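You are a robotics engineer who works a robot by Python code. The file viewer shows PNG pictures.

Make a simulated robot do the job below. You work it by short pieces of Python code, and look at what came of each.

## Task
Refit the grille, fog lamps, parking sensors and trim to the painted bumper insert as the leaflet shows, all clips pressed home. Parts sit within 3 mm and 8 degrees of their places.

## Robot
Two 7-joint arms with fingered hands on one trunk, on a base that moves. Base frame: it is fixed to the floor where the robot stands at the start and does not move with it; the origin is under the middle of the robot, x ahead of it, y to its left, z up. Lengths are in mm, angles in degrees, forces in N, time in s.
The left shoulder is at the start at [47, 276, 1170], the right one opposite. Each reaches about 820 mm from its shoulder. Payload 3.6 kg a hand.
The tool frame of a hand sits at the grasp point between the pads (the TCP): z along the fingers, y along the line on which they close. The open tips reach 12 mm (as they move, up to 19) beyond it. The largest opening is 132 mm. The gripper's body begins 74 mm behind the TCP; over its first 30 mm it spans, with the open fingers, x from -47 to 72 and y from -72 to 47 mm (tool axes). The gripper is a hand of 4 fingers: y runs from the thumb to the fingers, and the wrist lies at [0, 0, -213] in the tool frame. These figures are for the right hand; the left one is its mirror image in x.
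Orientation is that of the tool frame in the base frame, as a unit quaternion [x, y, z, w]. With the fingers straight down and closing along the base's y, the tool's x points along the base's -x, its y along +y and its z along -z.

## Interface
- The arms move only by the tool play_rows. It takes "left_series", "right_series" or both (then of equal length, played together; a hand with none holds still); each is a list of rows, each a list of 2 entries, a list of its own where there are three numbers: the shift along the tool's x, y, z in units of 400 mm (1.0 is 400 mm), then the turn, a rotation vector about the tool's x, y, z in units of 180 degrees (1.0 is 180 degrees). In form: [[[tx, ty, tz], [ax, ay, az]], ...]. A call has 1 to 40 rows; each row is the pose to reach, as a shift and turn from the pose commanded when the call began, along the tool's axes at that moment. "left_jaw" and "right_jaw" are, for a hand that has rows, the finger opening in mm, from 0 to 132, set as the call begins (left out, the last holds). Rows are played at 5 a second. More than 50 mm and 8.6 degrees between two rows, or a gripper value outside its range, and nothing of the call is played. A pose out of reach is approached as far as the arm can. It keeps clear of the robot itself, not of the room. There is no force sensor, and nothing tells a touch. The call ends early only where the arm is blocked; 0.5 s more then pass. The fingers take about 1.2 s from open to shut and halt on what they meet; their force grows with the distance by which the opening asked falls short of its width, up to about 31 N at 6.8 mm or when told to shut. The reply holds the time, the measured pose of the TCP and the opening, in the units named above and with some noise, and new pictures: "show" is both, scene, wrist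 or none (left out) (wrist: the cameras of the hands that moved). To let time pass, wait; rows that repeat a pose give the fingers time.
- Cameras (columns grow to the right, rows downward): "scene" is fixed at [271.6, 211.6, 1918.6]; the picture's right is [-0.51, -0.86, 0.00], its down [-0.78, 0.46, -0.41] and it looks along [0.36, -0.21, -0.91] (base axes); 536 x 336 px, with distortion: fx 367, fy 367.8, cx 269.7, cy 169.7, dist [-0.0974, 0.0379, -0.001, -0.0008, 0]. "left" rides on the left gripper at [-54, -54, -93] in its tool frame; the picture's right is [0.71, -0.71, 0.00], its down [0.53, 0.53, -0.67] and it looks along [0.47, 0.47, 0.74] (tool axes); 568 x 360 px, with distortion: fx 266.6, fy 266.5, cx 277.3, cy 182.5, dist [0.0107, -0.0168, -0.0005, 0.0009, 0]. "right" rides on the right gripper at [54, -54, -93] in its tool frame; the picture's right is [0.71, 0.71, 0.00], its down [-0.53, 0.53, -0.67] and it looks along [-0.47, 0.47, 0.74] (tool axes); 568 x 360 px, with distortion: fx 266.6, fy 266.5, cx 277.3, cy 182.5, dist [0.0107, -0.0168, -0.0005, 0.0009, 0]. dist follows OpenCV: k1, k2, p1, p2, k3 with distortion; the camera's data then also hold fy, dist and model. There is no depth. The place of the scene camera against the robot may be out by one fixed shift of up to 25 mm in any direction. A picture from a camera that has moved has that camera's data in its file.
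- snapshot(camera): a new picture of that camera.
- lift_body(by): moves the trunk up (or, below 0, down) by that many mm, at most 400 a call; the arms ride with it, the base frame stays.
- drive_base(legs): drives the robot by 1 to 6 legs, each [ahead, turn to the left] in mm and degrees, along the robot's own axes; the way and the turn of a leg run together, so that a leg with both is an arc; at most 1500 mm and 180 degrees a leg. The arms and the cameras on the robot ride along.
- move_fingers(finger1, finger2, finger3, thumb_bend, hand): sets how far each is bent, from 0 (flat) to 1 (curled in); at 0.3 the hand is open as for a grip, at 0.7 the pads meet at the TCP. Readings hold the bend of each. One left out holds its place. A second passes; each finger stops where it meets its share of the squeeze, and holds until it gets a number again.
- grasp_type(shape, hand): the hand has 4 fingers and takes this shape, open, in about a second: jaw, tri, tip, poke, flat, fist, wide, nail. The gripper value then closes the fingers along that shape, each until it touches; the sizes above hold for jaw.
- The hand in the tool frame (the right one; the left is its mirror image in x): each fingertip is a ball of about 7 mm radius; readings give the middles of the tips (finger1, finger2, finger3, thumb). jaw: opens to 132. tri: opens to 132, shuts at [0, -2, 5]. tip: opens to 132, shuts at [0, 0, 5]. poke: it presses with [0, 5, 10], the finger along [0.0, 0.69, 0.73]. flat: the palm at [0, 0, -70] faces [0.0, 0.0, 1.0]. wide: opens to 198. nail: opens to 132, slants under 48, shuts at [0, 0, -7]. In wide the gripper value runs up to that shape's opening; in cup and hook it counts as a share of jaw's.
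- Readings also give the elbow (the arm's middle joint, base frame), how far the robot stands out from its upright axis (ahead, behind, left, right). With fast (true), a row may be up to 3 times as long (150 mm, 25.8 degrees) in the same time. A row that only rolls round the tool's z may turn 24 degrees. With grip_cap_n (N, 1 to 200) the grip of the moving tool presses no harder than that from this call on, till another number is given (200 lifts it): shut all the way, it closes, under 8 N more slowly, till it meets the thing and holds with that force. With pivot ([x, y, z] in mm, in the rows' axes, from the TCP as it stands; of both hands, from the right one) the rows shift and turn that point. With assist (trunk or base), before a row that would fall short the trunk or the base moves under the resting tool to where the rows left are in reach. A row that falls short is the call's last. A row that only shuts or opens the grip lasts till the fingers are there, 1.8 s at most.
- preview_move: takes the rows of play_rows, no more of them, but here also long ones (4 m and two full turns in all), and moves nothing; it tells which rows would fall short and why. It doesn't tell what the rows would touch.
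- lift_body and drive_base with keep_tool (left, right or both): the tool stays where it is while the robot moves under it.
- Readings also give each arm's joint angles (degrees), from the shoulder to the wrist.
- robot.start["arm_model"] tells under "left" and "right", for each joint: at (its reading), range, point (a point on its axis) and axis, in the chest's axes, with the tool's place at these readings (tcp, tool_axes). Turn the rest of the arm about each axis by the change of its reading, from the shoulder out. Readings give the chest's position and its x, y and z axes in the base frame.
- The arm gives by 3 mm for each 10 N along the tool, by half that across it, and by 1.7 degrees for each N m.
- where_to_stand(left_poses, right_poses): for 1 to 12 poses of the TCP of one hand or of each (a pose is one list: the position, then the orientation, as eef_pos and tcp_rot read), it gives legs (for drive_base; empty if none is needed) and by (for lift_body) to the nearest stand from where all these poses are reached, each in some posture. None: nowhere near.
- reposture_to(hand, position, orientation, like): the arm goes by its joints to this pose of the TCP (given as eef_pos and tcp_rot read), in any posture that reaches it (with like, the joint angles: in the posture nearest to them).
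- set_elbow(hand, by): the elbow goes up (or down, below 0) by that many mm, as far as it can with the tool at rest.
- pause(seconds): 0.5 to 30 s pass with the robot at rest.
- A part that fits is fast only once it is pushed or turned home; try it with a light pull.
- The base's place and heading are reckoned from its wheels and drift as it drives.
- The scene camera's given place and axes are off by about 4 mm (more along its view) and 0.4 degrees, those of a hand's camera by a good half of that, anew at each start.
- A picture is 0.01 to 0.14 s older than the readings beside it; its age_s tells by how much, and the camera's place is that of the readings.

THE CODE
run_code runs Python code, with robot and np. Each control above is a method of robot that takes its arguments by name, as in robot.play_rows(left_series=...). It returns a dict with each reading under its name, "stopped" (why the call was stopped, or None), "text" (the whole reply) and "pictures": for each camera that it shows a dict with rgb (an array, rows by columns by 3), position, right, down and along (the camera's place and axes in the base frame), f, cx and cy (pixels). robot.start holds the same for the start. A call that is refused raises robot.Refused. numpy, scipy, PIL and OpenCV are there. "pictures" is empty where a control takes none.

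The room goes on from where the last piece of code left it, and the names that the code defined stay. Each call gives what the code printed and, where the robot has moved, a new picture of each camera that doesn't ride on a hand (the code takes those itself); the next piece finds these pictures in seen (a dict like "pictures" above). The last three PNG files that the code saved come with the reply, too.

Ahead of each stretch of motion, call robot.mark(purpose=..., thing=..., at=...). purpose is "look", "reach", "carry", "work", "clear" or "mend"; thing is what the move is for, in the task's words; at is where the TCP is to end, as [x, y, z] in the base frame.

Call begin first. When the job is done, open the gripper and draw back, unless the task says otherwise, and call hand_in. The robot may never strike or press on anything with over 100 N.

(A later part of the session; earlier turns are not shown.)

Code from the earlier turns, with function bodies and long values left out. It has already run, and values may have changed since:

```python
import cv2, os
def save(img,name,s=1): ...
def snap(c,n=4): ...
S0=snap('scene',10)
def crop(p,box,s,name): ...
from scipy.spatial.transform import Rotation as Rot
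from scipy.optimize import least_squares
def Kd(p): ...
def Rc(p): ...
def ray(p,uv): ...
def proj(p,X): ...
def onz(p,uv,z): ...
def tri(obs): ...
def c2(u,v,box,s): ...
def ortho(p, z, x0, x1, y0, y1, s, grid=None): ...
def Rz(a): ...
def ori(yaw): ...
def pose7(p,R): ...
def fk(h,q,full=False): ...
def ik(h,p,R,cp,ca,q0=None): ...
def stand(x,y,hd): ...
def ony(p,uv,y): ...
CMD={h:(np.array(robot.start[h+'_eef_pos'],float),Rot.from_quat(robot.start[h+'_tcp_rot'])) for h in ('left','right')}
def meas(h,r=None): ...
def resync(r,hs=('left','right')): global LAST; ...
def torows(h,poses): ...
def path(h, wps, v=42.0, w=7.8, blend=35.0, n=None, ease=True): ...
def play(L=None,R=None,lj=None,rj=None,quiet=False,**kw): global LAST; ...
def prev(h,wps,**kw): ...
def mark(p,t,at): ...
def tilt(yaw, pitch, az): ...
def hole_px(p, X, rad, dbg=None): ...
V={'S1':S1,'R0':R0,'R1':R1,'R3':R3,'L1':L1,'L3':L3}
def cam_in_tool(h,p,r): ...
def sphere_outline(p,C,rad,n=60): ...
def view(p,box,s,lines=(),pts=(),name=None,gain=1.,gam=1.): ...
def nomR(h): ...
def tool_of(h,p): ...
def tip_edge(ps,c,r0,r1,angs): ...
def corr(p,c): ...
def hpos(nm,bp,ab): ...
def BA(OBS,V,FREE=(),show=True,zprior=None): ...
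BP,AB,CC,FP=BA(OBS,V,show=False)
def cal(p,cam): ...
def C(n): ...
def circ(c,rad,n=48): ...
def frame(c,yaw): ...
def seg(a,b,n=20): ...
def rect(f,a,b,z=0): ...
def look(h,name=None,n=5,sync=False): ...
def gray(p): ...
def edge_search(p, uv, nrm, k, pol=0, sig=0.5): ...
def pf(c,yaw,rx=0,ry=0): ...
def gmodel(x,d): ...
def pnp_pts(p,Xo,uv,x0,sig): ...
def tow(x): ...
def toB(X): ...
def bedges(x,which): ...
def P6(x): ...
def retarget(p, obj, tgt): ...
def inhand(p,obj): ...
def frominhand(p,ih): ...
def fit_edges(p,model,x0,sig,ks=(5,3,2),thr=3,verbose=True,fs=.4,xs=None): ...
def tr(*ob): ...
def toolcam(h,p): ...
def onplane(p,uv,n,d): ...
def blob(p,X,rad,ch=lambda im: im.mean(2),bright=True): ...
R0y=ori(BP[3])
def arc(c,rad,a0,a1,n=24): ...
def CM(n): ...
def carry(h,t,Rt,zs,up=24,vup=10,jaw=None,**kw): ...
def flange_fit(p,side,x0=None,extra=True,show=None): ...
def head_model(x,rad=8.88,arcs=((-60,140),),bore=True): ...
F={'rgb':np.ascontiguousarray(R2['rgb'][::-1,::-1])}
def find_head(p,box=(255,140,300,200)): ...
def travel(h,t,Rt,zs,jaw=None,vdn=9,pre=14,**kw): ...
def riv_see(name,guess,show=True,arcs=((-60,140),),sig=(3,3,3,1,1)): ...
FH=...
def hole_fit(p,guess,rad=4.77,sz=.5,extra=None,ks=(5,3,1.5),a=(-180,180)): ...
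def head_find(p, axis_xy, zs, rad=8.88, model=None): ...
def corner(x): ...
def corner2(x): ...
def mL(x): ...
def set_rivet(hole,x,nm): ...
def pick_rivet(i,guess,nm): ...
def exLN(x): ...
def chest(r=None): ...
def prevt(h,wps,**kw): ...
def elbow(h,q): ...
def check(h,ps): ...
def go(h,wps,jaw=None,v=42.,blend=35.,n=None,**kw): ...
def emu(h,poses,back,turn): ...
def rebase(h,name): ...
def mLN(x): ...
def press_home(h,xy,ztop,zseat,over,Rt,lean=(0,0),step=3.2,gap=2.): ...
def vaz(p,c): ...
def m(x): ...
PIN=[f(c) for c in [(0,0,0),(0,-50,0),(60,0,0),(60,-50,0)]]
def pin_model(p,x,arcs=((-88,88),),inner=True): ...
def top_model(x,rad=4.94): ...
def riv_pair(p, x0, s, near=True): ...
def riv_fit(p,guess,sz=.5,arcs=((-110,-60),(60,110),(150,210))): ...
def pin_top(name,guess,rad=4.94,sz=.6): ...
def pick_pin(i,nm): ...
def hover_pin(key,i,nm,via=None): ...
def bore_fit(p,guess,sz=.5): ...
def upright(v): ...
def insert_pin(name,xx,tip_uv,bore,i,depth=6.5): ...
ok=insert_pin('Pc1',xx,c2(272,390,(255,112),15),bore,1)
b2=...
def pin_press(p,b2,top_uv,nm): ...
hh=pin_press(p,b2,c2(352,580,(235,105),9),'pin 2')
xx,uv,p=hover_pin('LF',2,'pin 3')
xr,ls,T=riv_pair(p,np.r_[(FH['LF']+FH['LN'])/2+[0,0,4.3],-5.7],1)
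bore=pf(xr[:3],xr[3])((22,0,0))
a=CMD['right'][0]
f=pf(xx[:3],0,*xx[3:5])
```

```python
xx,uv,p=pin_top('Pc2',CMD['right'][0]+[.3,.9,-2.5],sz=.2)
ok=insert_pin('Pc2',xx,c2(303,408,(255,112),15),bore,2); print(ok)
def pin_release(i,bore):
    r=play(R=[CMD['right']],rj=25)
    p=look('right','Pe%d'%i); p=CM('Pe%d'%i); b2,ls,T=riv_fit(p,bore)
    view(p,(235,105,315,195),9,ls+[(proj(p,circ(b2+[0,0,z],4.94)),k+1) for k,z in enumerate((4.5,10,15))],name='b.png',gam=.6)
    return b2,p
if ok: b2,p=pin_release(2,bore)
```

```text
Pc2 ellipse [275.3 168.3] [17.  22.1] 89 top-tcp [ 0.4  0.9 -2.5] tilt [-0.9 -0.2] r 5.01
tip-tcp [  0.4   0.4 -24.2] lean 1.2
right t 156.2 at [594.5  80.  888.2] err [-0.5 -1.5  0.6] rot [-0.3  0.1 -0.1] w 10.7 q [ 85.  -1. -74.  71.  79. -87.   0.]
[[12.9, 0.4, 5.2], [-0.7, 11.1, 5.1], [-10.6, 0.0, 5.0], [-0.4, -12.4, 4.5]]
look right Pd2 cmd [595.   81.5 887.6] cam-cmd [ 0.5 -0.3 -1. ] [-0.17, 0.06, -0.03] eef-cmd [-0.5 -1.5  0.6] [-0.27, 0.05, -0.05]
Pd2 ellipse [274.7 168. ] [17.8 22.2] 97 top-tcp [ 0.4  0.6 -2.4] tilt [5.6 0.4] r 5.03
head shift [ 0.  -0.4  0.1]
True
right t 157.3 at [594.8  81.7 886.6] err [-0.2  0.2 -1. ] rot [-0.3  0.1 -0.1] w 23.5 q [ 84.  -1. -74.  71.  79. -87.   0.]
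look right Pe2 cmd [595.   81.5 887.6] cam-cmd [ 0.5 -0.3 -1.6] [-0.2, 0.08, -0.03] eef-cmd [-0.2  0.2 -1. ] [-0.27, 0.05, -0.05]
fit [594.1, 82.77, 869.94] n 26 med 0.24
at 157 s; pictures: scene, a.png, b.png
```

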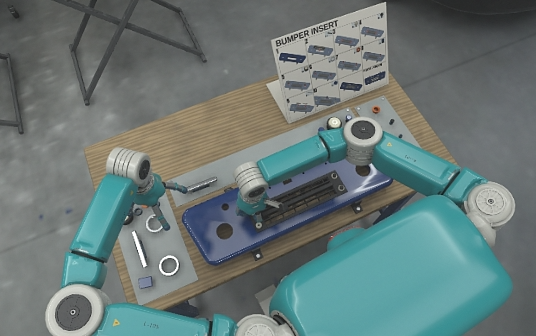

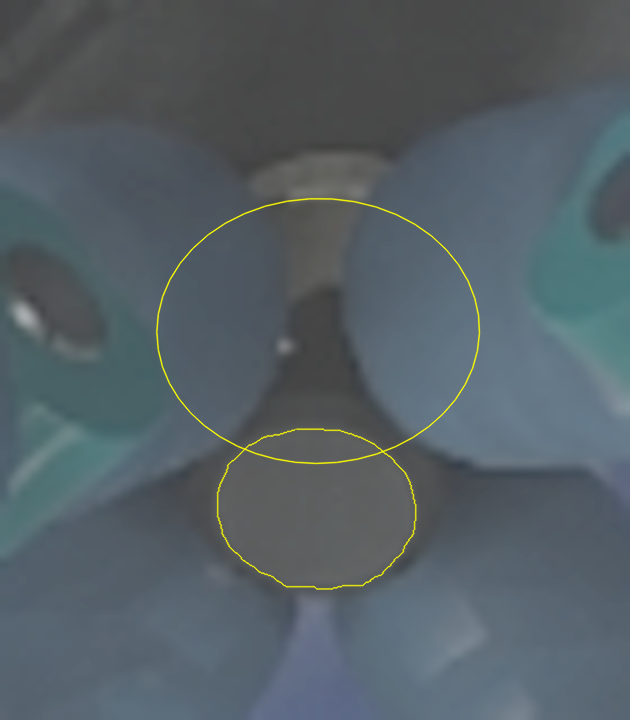

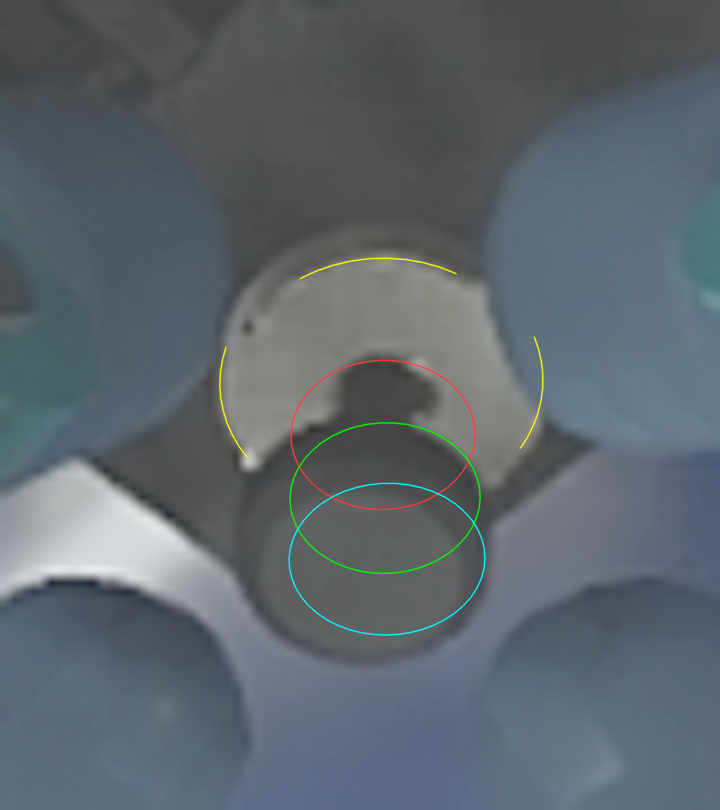

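```python
b2=(b2+bore)/2
hh=pin_press(p,b2,c2(360,578,(235,105),9),'pin 3')
assert hh<20.5
FH['LF']=b2-[0,0,4]; FH['LN']=FH['LF']+Rz(-5.7).apply([-44,0,0])
pick_pin(3,'pin 4')
xx,uv,p=hover_pin('LN',3,'pin 4')
bore,ls,T=bore_fit(p,FH['LN']+[0,0,4-.3]); a=CMD['right'][0]; f=pf(xx[:3],0,*xx[3:5])
print('bore-tcp',bore-a,'tip by tilt',f((0,0,-21.7))-a)
view(p,(255,112,295,182),15,ls+[uv]+[(proj(p,f(circ((0,0,-21.7),1.7))),1)],name='a.png',gam=.6);
```

```text
lean [ 0.6 -0.6]
right t 160.8 at [594.4  83.9 886.4] err [-0.3  1.3  6.3] rot [ 0.1 -0.1  0.2] w 0.1 q [ 86.  -2. -75.  69.  80. -87.  -0.]
[[6.7, 0.0, 5.9], [0.0, 6.7, 6.8], [-4.8, -0.2, 8.6], [0.2, -6.7, 5.1]]
look right tmp cmd [594.7  82.6 880.1] cam-cmd [0.7 0.8 8.6] [0.2, -0.07, 0.1] eef-cmd [-0.3  1.3  6.3] [0.11, -0.12, 0.18]
tcp over clip 17.629792093598553
right t 165.4 at [ 648.6 -509.2  827. ] err [-1.  -1.5 -0.2] rot [-0.1  0.   0.1] w 27.8 q [ 53.  75. -68.  90.  86. -70. -61.]
look right Pa3 cmd [ 649.6 -507.7  827.2] cam-cmd [-0.1 -0.1  0. ] [-0.23, -0.05, -0.01] eef-cmd [-1.  -1.5 -0.2] [-0.11, 0.01, 0.06]
fit [648.76, -507.81, 823.35] n 25 med 0.11
[-0.9 -0.1 -3.9]
right t 166.6 at [ 649.6 -508.9  826.3] err [ 0.8 -1.1 -1. ] rot [-0.1  0.   0.1] w 12.6 q [ 53.  76. -68.  90.  86. -70. -61.]
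[[12.7, 0.3, 3.8], [0.9, 12.7, 3.8], [-10.6, -0.7, 4.3], [-0.2, -10.9, 4.7]]
look right Pb3 cmd [ 648.8 -507.8  827.3] cam-cmd [ 0.8 -0.2  0. ] [-0.23, 0.02, 0.04] eef-cmd [ 0.8 -1.1 -1. ] [-0.11, 0.01, 0.06]
Pb3 ellipse [275.5 168.8] [16.8 21.9] 89 top-tcp [ 1.1  1.6 -3.4] tilt [-0.9 -0.3] r 5.03
right t 171.3 at [549.1  86.7 904.8] err [-0.8 -0.  -1.2] rot [ 0.2 -0.1 -0.1] w 12.2 q [ 87.  -1. -74.  80.  80. -90.  10.]
[[10.5, 0.1, 3.7], [-0.1, 12.9, 3.5], [-10.6, -0.7, 4.3], [-0.3, -11.4, 3.9]]
look right Pc3 cmd [549.9  86.7 906. ] cam-cmd [-0.4  1.5 -1.3] [0.0, -0.17, 0.07] eef-cmd [-0.8 -0.  -1.2] [0.22, -0.13, -0.05]
Pc3 ellipse [275.4 169.3] [16.4 22.1] 90 top-tcp [ 1.4  1.8 -3.4] tilt [-1.7  1.6] r 5.07
fit [551.4, 86.44, 869.67] n 38 med 0.42
bore-tcp [  1.5  -0.3 -36.3] tip by tilt [  0.8   1.1 -25.1]
at 171 s; pictures: scene, c.png, b.png, a.png
```

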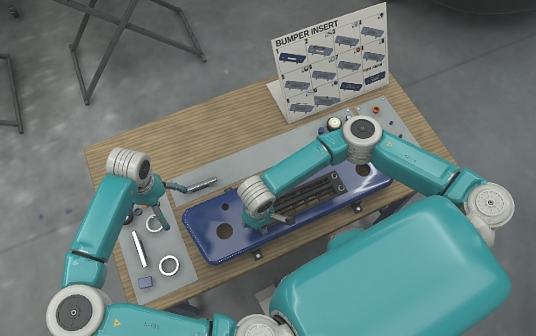

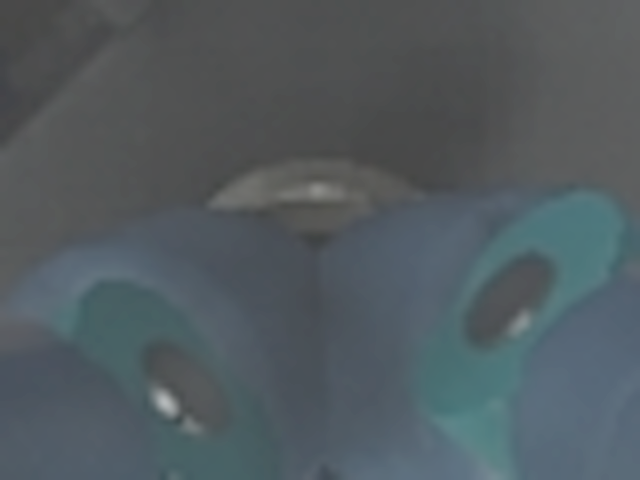

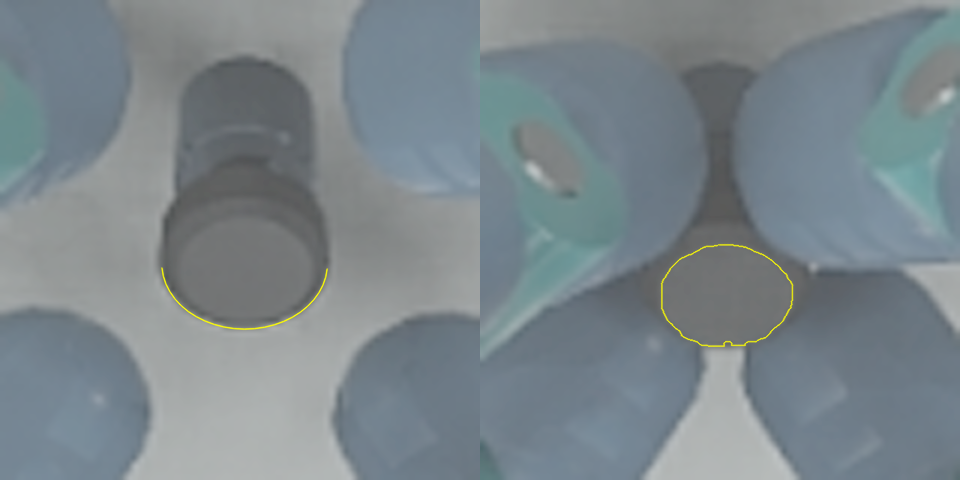

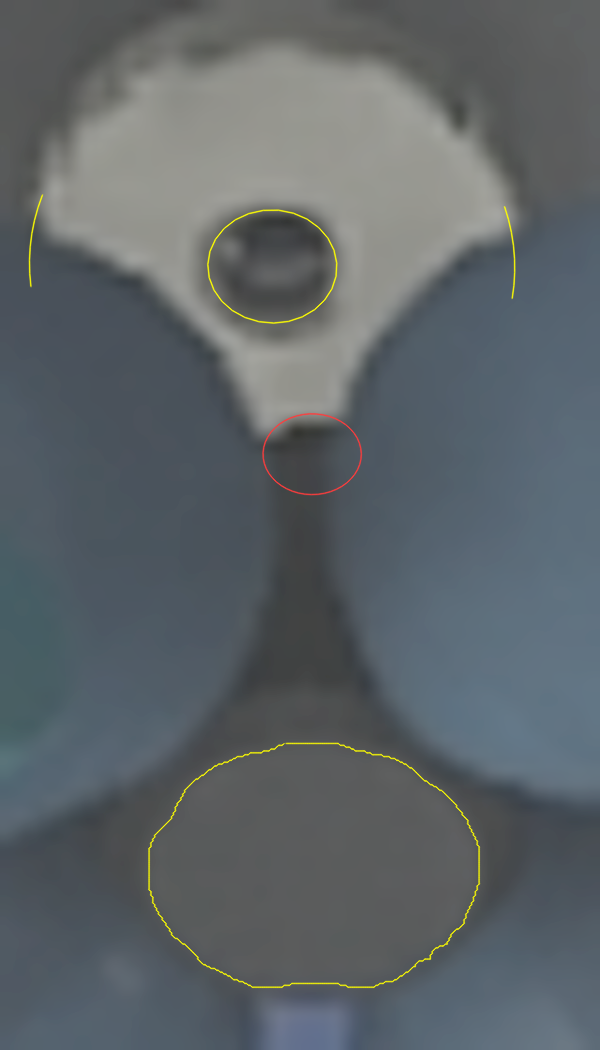

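```python
xx,uv,p=pin_top('Pc3',CMD['right'][0]+[.5,1.1,-2.1],sz=.2)
ok=insert_pin('Pc3',xx,c2(317,421,(255,112),15),bore,3); print(ok)
if ok: b2,p=pin_release(3,bore)
```

```text
Pc3 ellipse [275.4 169.3] [16.4 22.1] 90 top-tcp [ 0.6  1.1 -2.1] tilt [-1.8  1.7] r 5.0
tip-tcp [  0.3   1.  -23.8] lean 0.7
right t 173.2 at [549.6  85.7 887.3] err [-1.2  0.4  0.4] rot [-0.1 -0.2 -0.1] w 12.2 q [ 85.  -2. -75.  80.  78. -88.  10.]
[[10.5, 0.1, 3.7], [-0.1, 12.9, 3.5], [-12.5, 0.5, 5.1], [-0.3, -11.4, 3.9]]
look right Pd3 cmd [550.8  85.3 886.9] cam-cmd [ 0.2  1.6 -0.5] [-0.06, -0.11, 0.02] eef-cmd [-1.2  0.4  0.4] [-0.06, -0.17, -0.05]
Pd3 ellipse [275.  170.2] [16.8 22. ] 92 top-tcp [ 1.1  1.3 -2. ] tilt [0.8 0.2] r 4.99
head shift [0.5 0.1 0.1]
True
right t 174.5 at [550.   85.3 885.5] err [-0.8 -0.  -1.4] rot [-0.2 -0.   0.1] w 25.0 q [ 85.  -1. -75.  80.  78. -88.  10.]
look right Pe3 cmd [550.8  85.3 886.9] cam-cmd [ 0.  -0.6 -1.4] [-0.14, -0.11, -0.0] eef-cmd [-0.8 -0.  -1.4] [-0.17, -0.05, 0.06]
fit [550.34, 86.76, 869.68] n 28 med 0.21
at 175 s; pictures: scene, a.png, b.png
```

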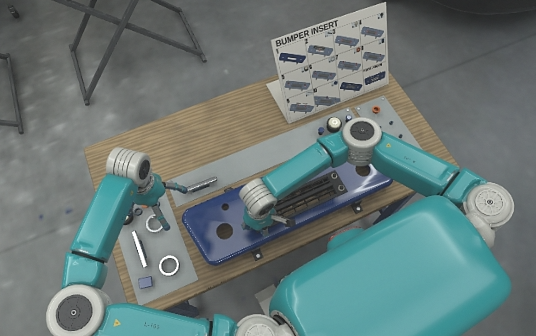

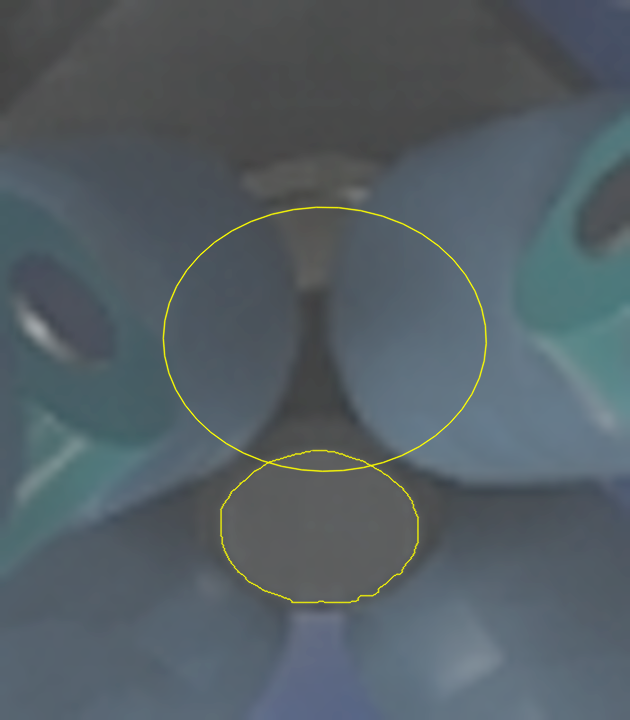

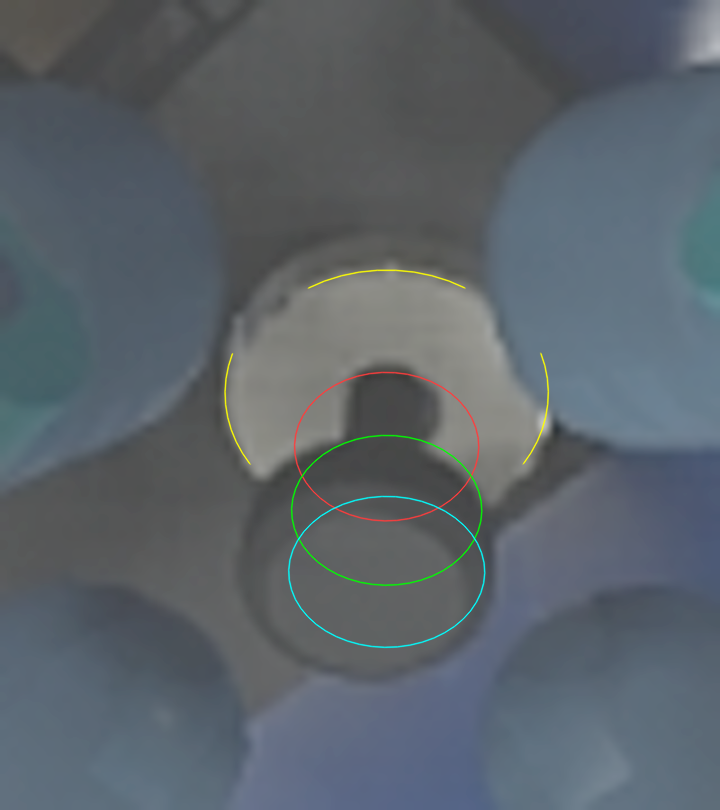

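```python
b2=(b2*2+bore)/3
hh=pin_press(p,b2,c2(366,597,(235,105),9),'pin 4')
S2=snap('scene',8); V['S2']=S2; V['S0']=S0
b=(160,60)
print('lens',tri([(C('R1'),c2(210,344,b,7)),(C('S0'),c2(438,298,(280,85),8)),(C('L3'),c2(1631,773,(0,0),3))]))
print('sens1',tri([(C('R1'),c2(421,461,b,7)),(C('S0'),c2(330,358,(280,85),8)),(C('L3'),c2(1604,729,(0,0),3))]))
print('sens2',tri([(C('R1'),c2(313,157,(0,0),2)),(C('S0'),c2(552,257,(280,85),8)),(CM('R31'),c2(198,436,(0,0),2.5))]))
i1=view(C('R1'),(165,78,220,130),12,gam=.6); i2=view(C('L9'),(515,222,568,274),12,gam=.6)
save(np.hstack([i1,i2]),'a.png')
crop(F,(160,178,192,202),22,'b.png')
```

```text
lean [ 1.  -0.1]
right t 178.3 at [550.2  87.3 886.6] err [-0.5  0.6  6.7] rot [ 0.4 -0.3  0.1] w 0.0 q [ 85.  -2. -75.  79.  78. -88.   9.]
[[7.0, -0.8, 6.7], [0.0, 5.8, 7.5], [-6.8, -1.0, 6.5], [0.3, -6.0, 6.1]]
look right tmp cmd [550.7  86.7 879.9] cam-cmd [-0.3  2.1  7.4] [0.54, -0.16, -0.06] eef-cmd [-0.5  0.6  6.7] [0.45, -0.25, 0.06]
tcp over clip 17.239072815774193
lens (array([ 740.9, -320.6,  835.3]), [array([ 0.3, -0.6]), array([-0.1,  0.1]), array([0.8, 0.2])])
sens1 (array([ 744.1, -268.3,  826.4]), [array([-0.5,  0.4]), array([-0. , -0.1]), array([-1., -0.])])
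sens2 (array([ 737. , -381.4,  823.6]), [array([-1.1, -0.4]), array([-0.1,  0.3]), array([0.6, 0.7])])
at 178 s; pictures: scene, c.png, a.png, b.png
```

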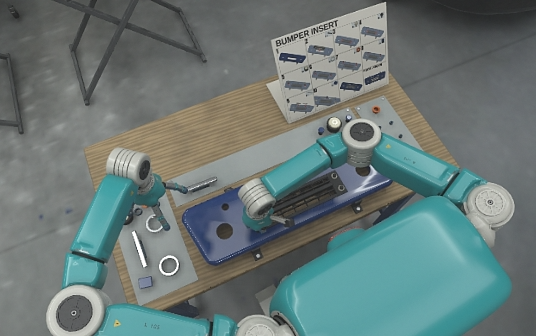

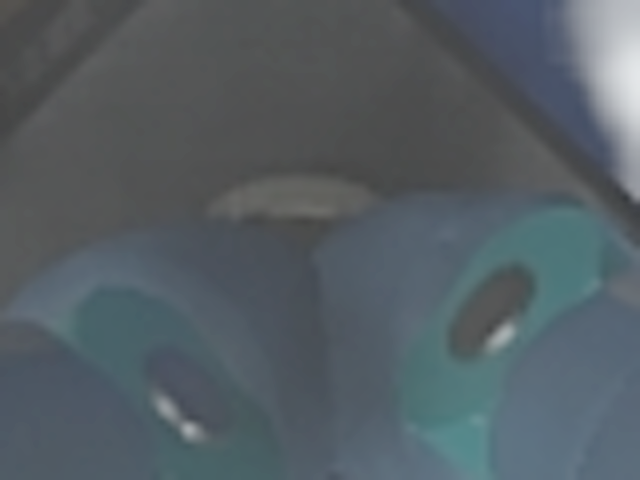

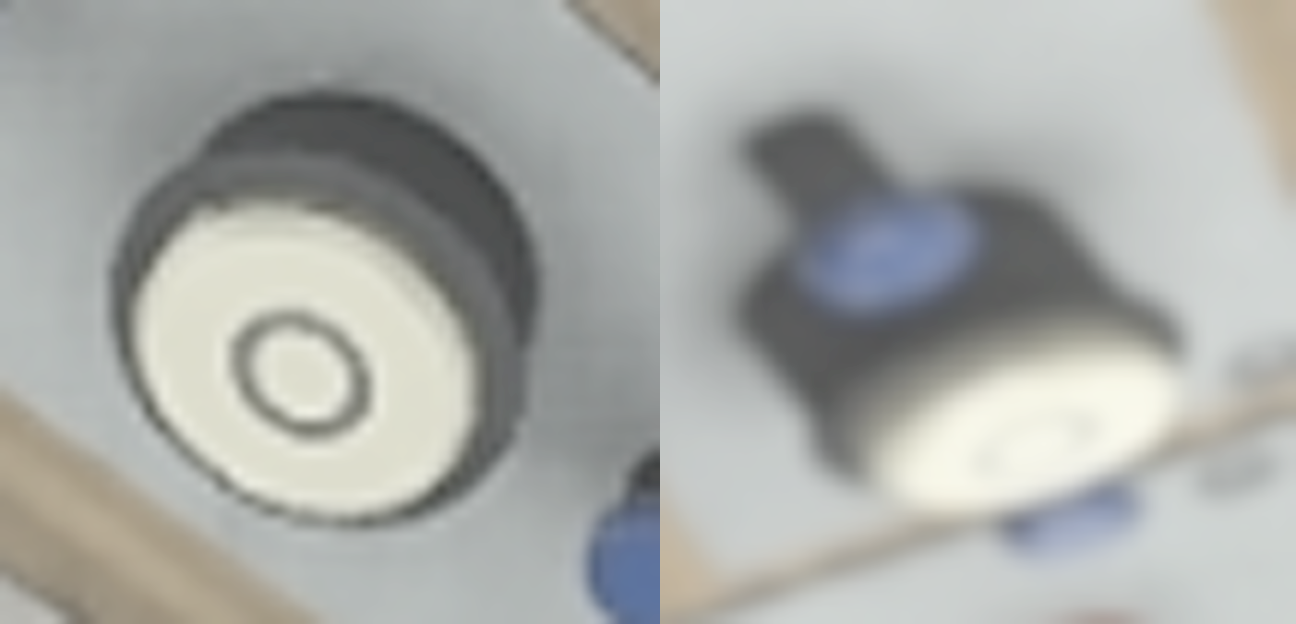

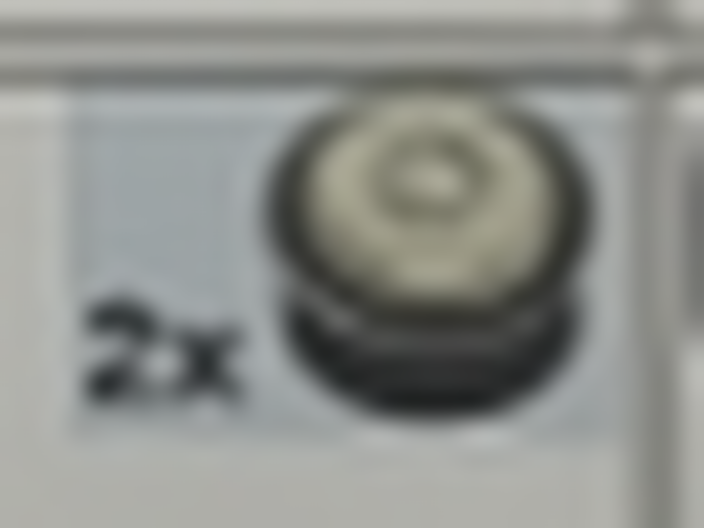

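```python
s0=C('S0')
LL=onz(s0,c2(155,452,(100,150),7),835); print(LL)
for nm,uv,z in [('dark1',(268,434),812),('dark2',(395,379),812),('orangeL',(322,373),818),('ring1',(387,513),812),('ring2',(484,810),812),('cover',(318,927),820),('stripLa',(236,570),822),('stripLb',(316,818),822),('stripBa',(575,288),822),('stripBb',(817,200),822)]:
    print(nm,onz(s0,c2(*uv,(100,150),7),z))
LRp=np.array([741.5,-321,835.3]); RR=ori(BP[3]+45); RL=ori(BP[3]+135)
def trav_wp(h,t,Rt,zs,vdn=14,pre=10):
    a,Ra=CMD[h]; t=np.array(t,float); z1=max(zs,a[2]+25); z2=max(zs,t[2]+pre+15)
    return [(np.r_[a[:2],z1],Ra,26),(np.r_[t[:2],z2],Rt),(t+[0,0,pre],Rt,32),(t,Rt,vdn)],[min(26,z1-a[2]-12),min(35,z2-t[2]-pre),4]
def both(wl,wr,bl=35.,br=35.,lj=None,rj=None,**kw):
    n=max(len(path('left',wl,blend=bl)),len(path('right',wr,blend=br)))
    pl=path('left',wl,blend=bl,n=n); pr=path('right',wr,blend=br,n=n)
    q=slice(None) if n<=40 else None
    check('left',pl); check('right',pr)
    return play(L=pl,R=pr,lj=lj,rj=rj,**kw)
wr,br=trav_wp('right',LRp+[0,0,42],RR,925)
wl=[(LL+[0,0,85],RL),(LL+[0,0,42],RL,20)]
mark('reach','fog lamps',LRp+[0,0,-5])
r=both(wl,wr,30,br,lj=72,rj=72,grip_cap_n=15)
pr=look('right','R50'); pl=look('left','L50')
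view(CM('R50'),(100,0,460,260),4,[proj(CM('R50'),circ(LRp,22))],name='r.png',gam=.7); view(CM('L50'),(100,0,460,260),4,[proj(CM('L50'),circ(LL,22))],name='l.png',gam=.7);
```

```text
[802.4 430.4 835. ]
dark1 [795.4 386.9 812. ]
dark2 [790.2 326.2 812. ]
orangeL [806.9 353.3 818. ]
ring1 [734.2 354.7 812. ]
ring2 [593.6 371.7 812. ]
cover [582.1 451.3 820. ]
stripLa [740.  421.8 822. ]
stripLb [623.2 433.6 822. ]
stripBa [783.9 236.1 822. ]
stripBb [766.4 121.2 822. ]
left t 181.9 at [802.2 431.  876.1] err [-0.2  0.6 -0.9] rot [ 0.1 -0.  -0.2] w 70.9 q [ 71.  60. -78.  52. -83.  78.  47.]
right t 181.9 at [ 741.4 -321.9  877.5] err [-0.1 -0.9  0.2] rot [-0.1 -0.1  0. ] w 71.6 q [ 72.  50. -72.  80.  85. -82. -88.]
look right R50 cmd [ 741.5 -321.   877.3] cam-cmd [-0.1  0.6 -1.5] [-0.06, -0.17, -0.13] eef-cmd [-0.1 -0.9  0.2] [-0.07, -0.15, 0.05]
look left L50 cmd [802.4 430.4 877. ] cam-cmd [ 1.   0.5 -0. ] [0.08, -0.02, -0.3] eef-cmd [-0.2  0.6 -0.9] [0.1, -0.05, -0.25]
at 182 s; pictures: scene, r.png, l.png
```

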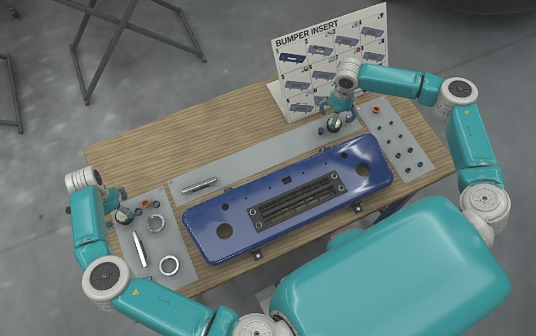

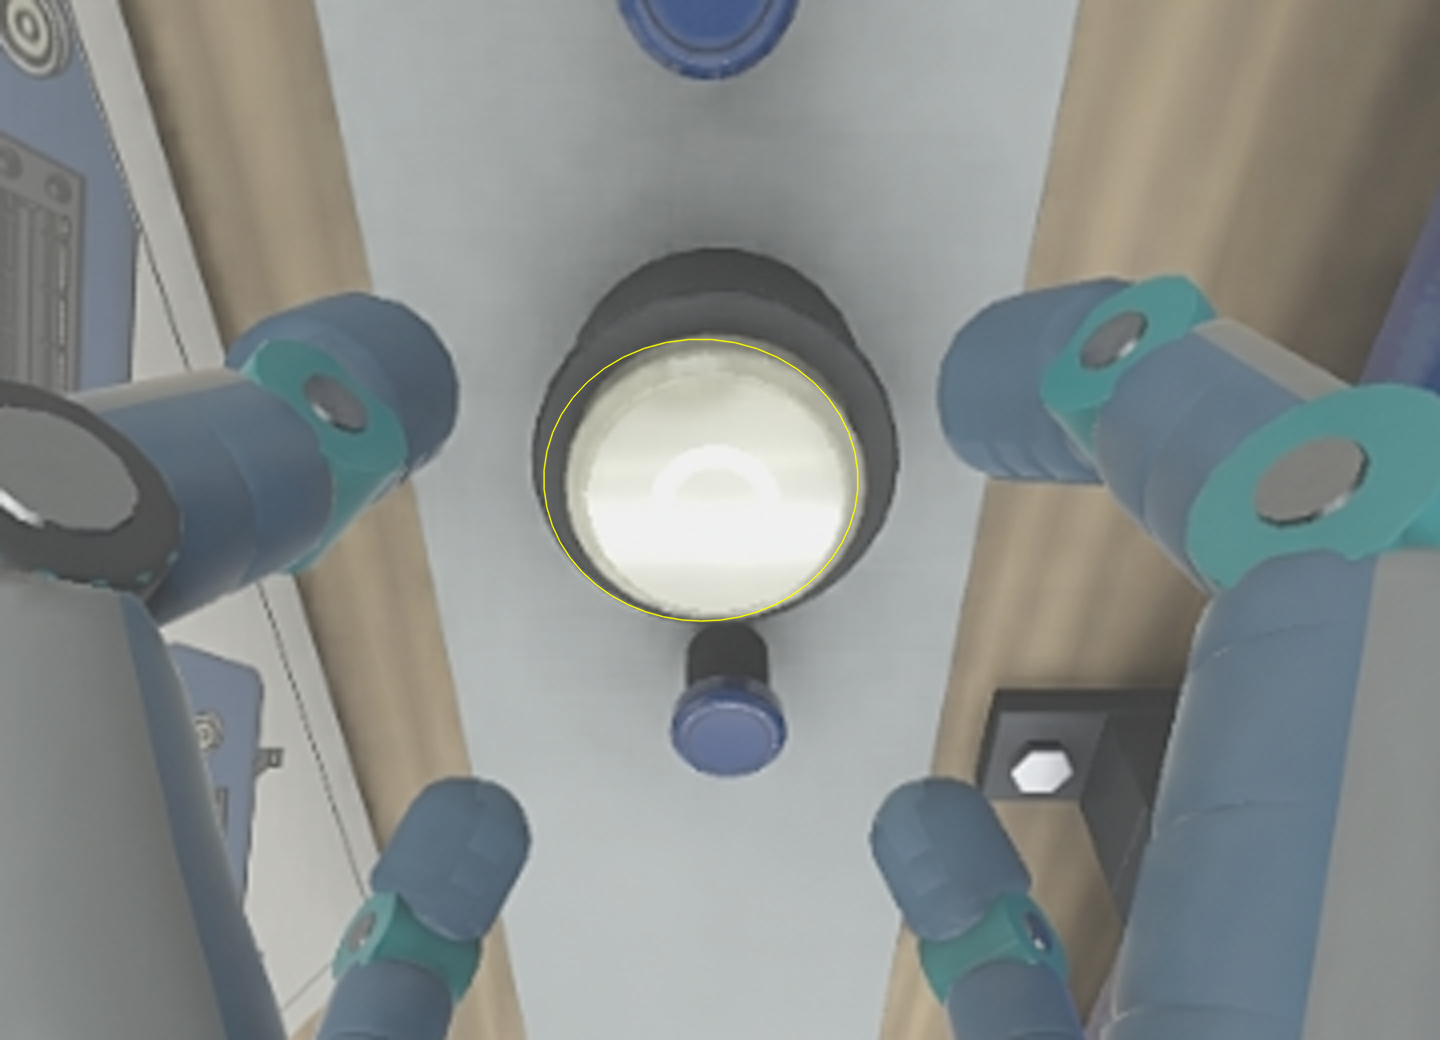

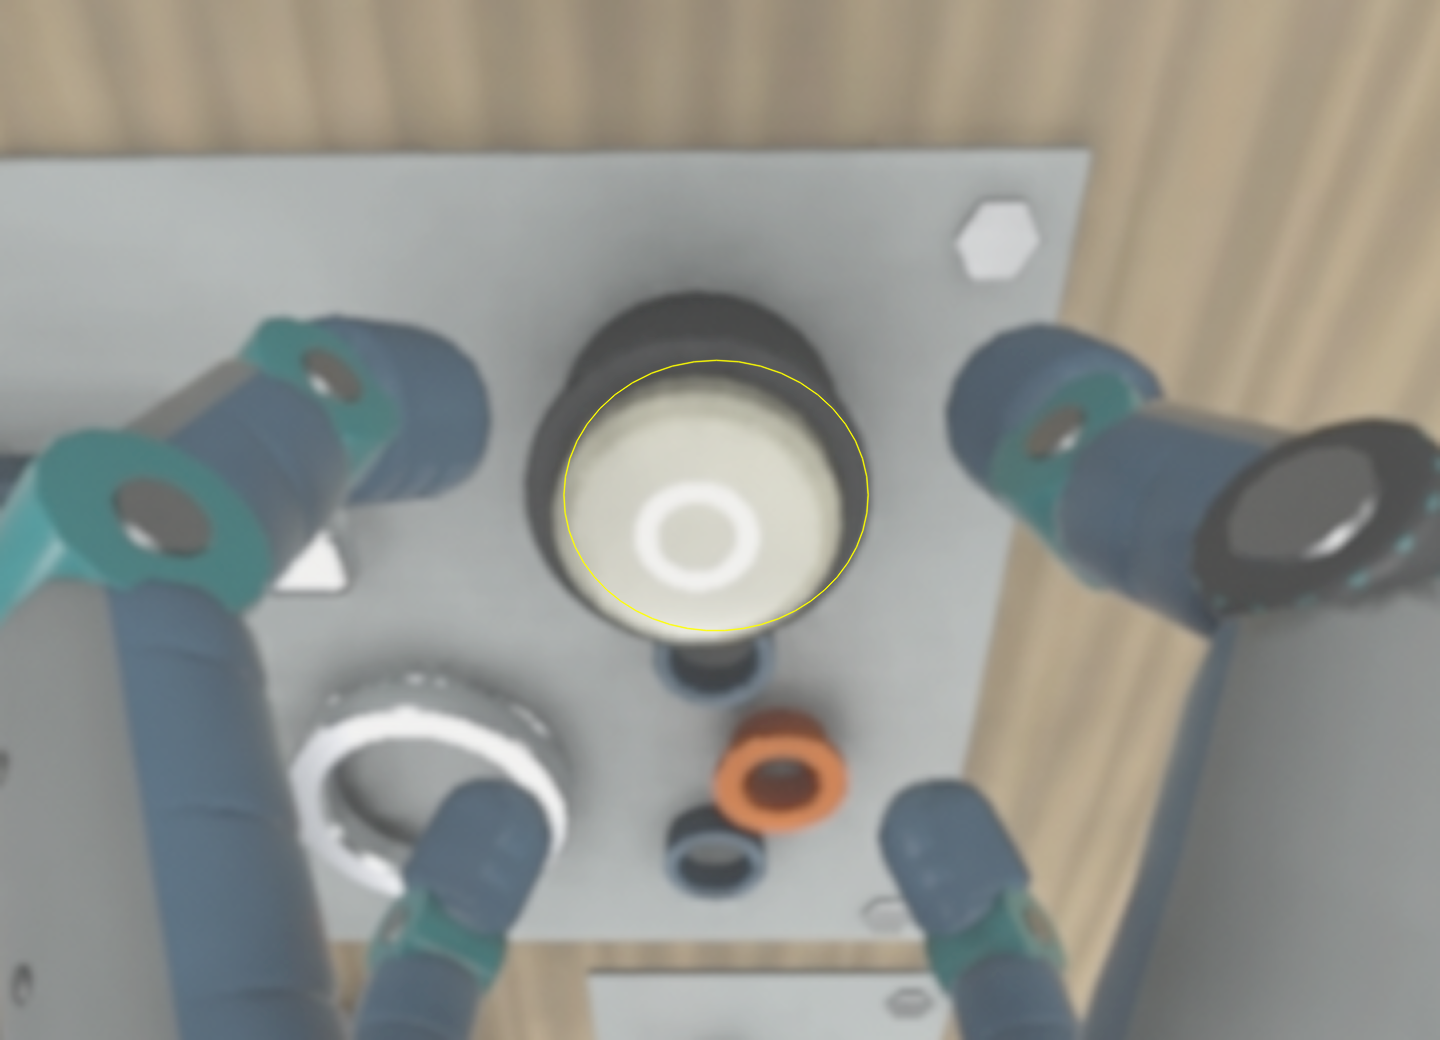

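```python
def lamp_lines(p,c,d):
    # c: middle of the flange's top; d: flange r, lens r, body r, body length, mark height, mark r
    az=vaz(p,c); c=np.array(c)
    return [arc(c,d[0],az-90,az-35,14),arc(c,d[0],az+35,az+90,14),arc(c,d[0],az+150,az+210,14),arc(c,d[1],az+120,az+240,24),arc(c-[0,0,d[3]],d[2],az+135,az+225,20)]
pR=CM('R50'); pL=CM('L50')
x,ls,T=fit_edges(pR,lambda x:lamp_lines(pR,x[:3],x[3:]),[739.5,-321,826,26,21,23,23],[3,3,1.5,1,1,.3,3],ks=(5,3,1.5))
i1=view(pR,(220,50,340,170),7,ls,gam=.55)
xl_,ls,T=fit_edges(pL,lambda y:lamp_lines(pL,y[:3],x[3:]),[799.5,426,826],[3,3,3],ks=(5,3,1.5))
i2=view(pL,(215,55,335,175),7,ls,gam=.55); save(np.hstack([i1,i2]),'a.png')
p1=C('R1'); x1,ls,T=fit_edges(p1,lambda y:lamp_lines(p1,y[:3],x[3:]),[740,-321,x[2]],[3,3,.3],ks=(2,1.5))
view(p1,(165,78,220,130),12,ls,gam=.6,name='b.png')
print(tri([(pR,proj(pR,x[:3])),(p1,proj(p1,x1))]))
LD=x[3:]; LRc=x[:3]; LLc=xl_
```

```text
fit [739.12, -319.42, 827.13, 26.25, 20.55, 23.19, 27.08] n 86 med 0.36
fit [799.24, 426.48, 827.88] n 86 med 0.17
fit [742.56, -320.24, 827.13] n 86 med 0.15
(array([ 739.4, -321. ,  831.3]), [array([-0.7,  1.2]), array([-0.1, -0.5])])
at 182 s; pictures: a.png, b.png
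```

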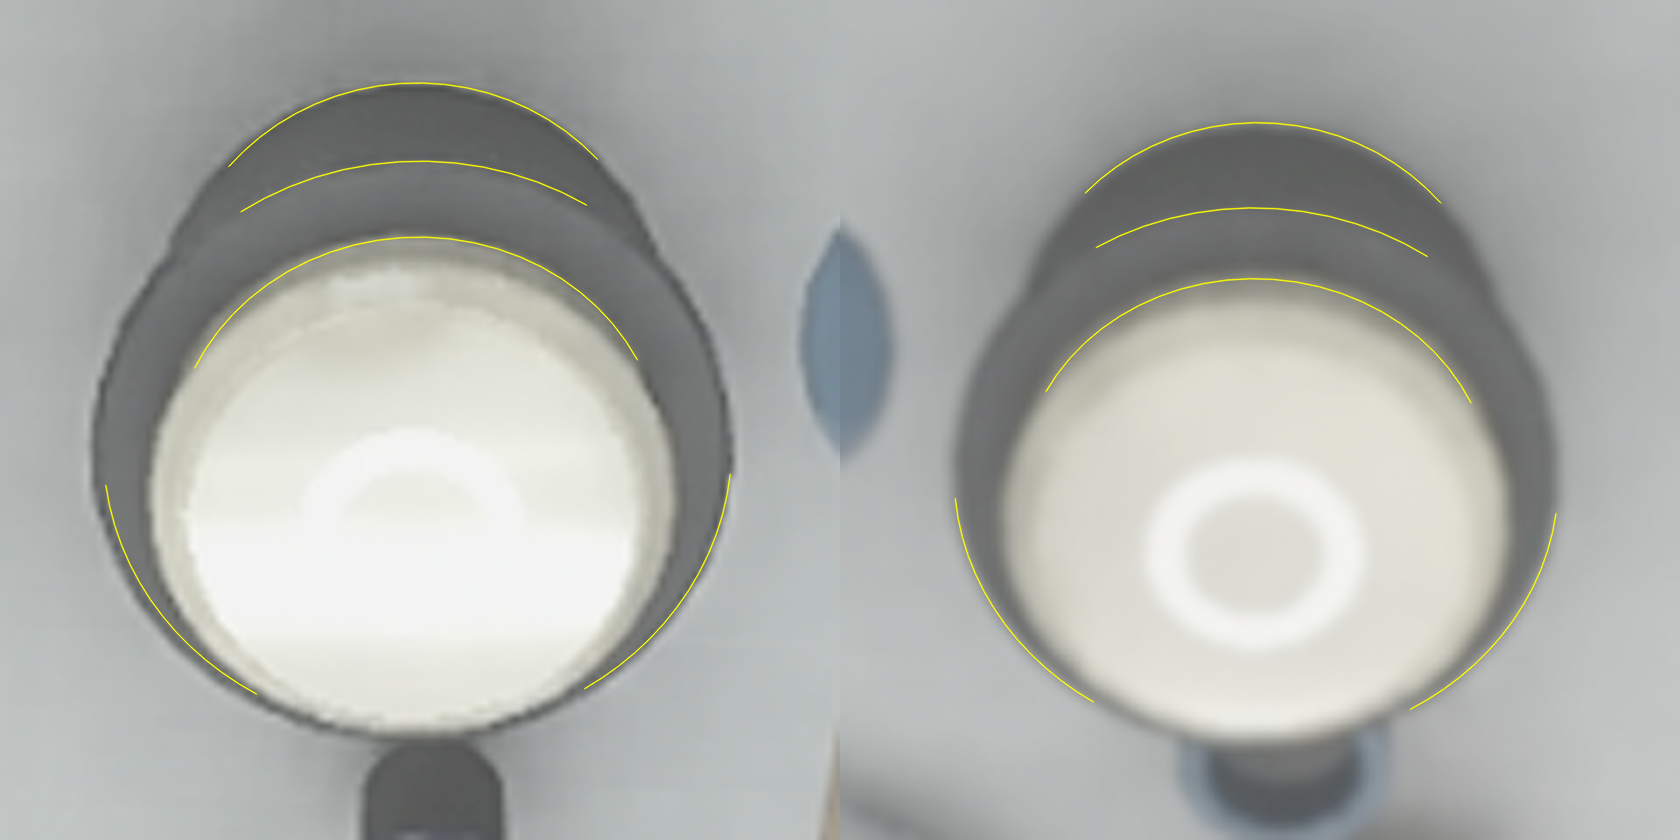

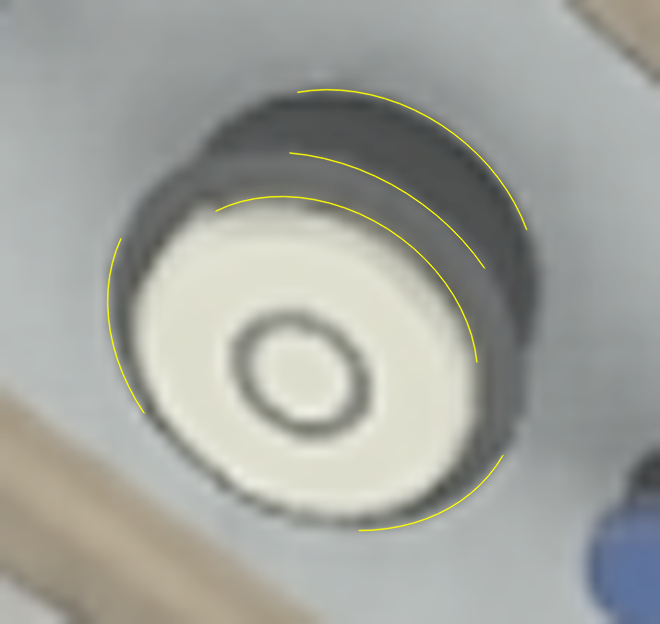

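```python
def lamp_lines(p,c,d=None):
    d=LD if d is None else d
    az=vaz(p,c); c=np.array(c)
    return [arc(c-[0,0,d[4]],d[0],az-105,az-40,16),arc(c-[0,0,d[4]],d[0],az+40,az+105,16),arc(c,d[1],az+120,az+240,24),arc(c-[0,0,d[3]],d[2],az+135,az+225,20)]
x,ls,T=fit_edges(pR,lambda x:lamp_lines(pR,np.r_[x[:2],802+x[5]],x[2:]),[739,-320.4,26,20.3,22.9,27,1.5],[3,3,1,1,.5,3,1.5],ks=(3,2,1.5))
LD=x[2:]; LRc=np.r_[x[:2],802+x[5]]
i1=view(pR,(220,50,340,170),6,ls,gam=.55)
LLc,ls,T=fit_edges(pL,lambda y:lamp_lines(pL,y),[799.5,427,829],[3,3,3],ks=(4,3,1.5))
i2=view(pL,(215,55,335,175),6,ls,gam=.55); save(np.hstack([i1,i2]),'a.png')
print(LRc,LLc)
```

```text
fit [739.49, -320.38, 26.49, 20.81, 22.98, 27.93, 0.6] n 76 med 0.12
fit [799.19, 426.36, 827.82] n 76 med 0.14
[ 739.5 -320.4  829.9] [799.2 426.4 827.8]
at 182 s; pictures: a.png
```

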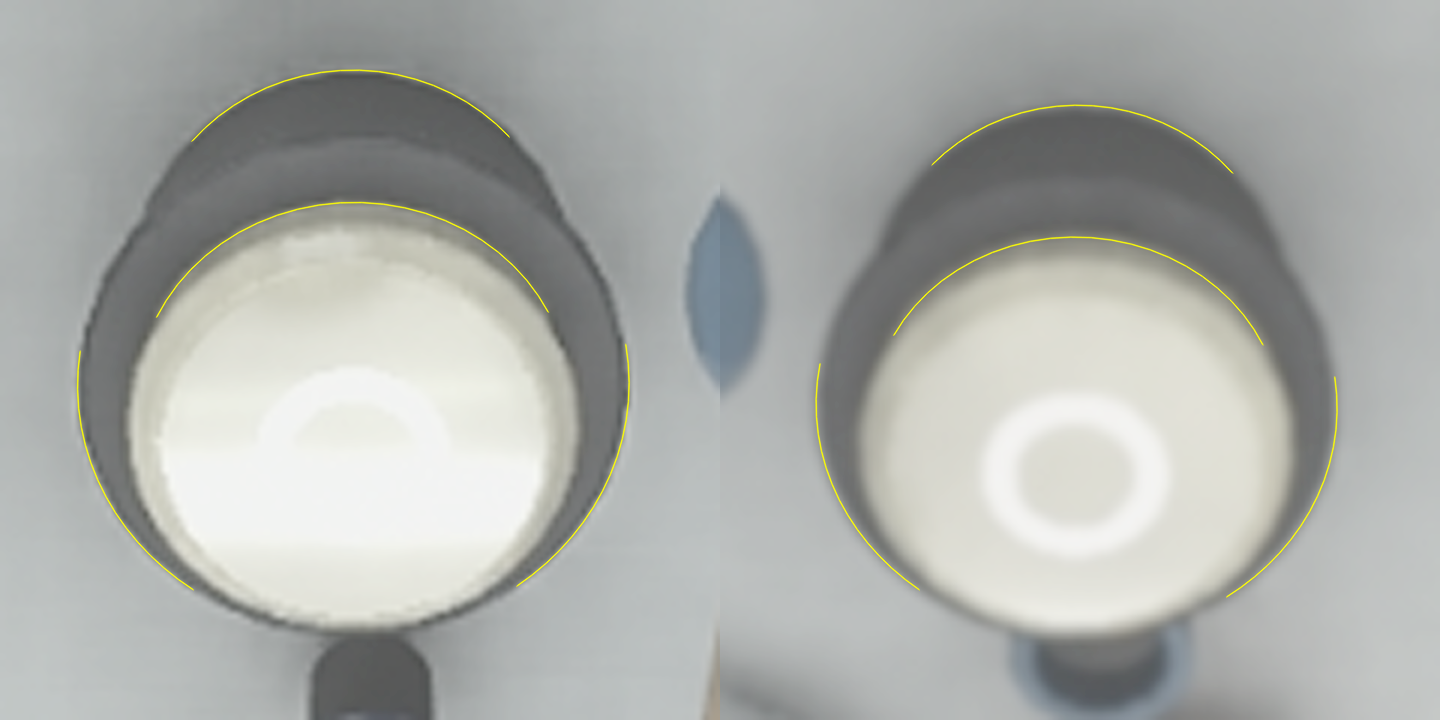

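```python
gR=LRc+[0,0,2.7]; gL=LLc+[0,.4,3.5]
mark('reach','fog lamps',gR)
r=both([(gL+[0,0,10],RL,20),(gL,RL,7)],[(gR+[0,0,10],RR,20),(gR,RR,7)],3,3)
look('right','R51'); look('left','L51'); pR=CM('R51'); pL=CM('L51')
def lamp_lines2(p,c):
    az=vaz(p,c); c=np.array(c); d=LD
    return [arc(c-[0,0,d[4]],d[0],az-105,az-70,12),arc(c-[0,0,d[4]],d[0],az+70,az+105,12),arc(c,d[1],az+120,az+240,24),arc(c-[0,0,d[3]],d[2],az+160,az+200,12)]
xr_,ls,T=fit_edges(pR,lambda y:lamp_lines2(pR,y),LRc,[3,3,3],ks=(4,3,1.5)); i1=view(pR,(170,70,380,260),4,ls,gam=.6)
xl_,ls,T=fit_edges(pL,lambda y:lamp_lines2(pL,y),LLc,[3,3,3],ks=(4,3,1.5)); i2=view(pL,(170,70,380,260),4,ls,gam=.6)
save(np.hstack([i1,i2]),'a.png'); print(xr_-gR,xl_-gL)
print(tri([(CM('R50'),proj(CM('R50'),LRc)),(pR,proj(pR,xr_))]),tri([(CM('L50'),proj(CM('L50'),LLc)),(pL,proj(pL,xl_))]))
```

```text
left t 183.9 at [799.  426.5 832.9] err [-0.2 -0.3  1.6] rot [ 0.1 -0.   0.3] w 70.9 q [ 68.  57. -78.  50. -84.  73.  47.]
right t 183.9 at [ 739.4 -322.   832.1] err [-0.1 -1.6 -0.5] rot [-0.1 -0.   0. ] w 71.6 q [ 68.  48. -73.  77.  82. -78. -89.]
look right R51 cmd [ 739.5 -320.4  832.6] cam-cmd [ 0.5 -0.6 -0.4] [-0.07, -0.09, -0.07] eef-cmd [-0.1 -1.6 -0.5] [-0.11, -0.04, 0.05]
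look left L51 cmd [799.2 426.8 831.3] cam-cmd [ 2.5 -0.9  3.4] [0.18, 0.11, 0.15] eef-cmd [-0.2 -0.3  1.6] [0.1, -0.05, 0.26]
fit [739.95, -320.16, 829.51] n 60 med 0.18
fit [799.02, 424.83, 826.48] n 48 med 0.37
[ 0.5  0.2 -3.1] [-0.2 -1.9 -4.8]
(array([ 739.7, -320.4,  829.9]), [array([-0.4, -0. ]), array([0.5, 0.1])]) (array([799.3, 427.4, 829.7]), [array([-0.1,  0. ]), array([ 0.1, -0. ])])
at 184 s; pictures: scene, a.png
```

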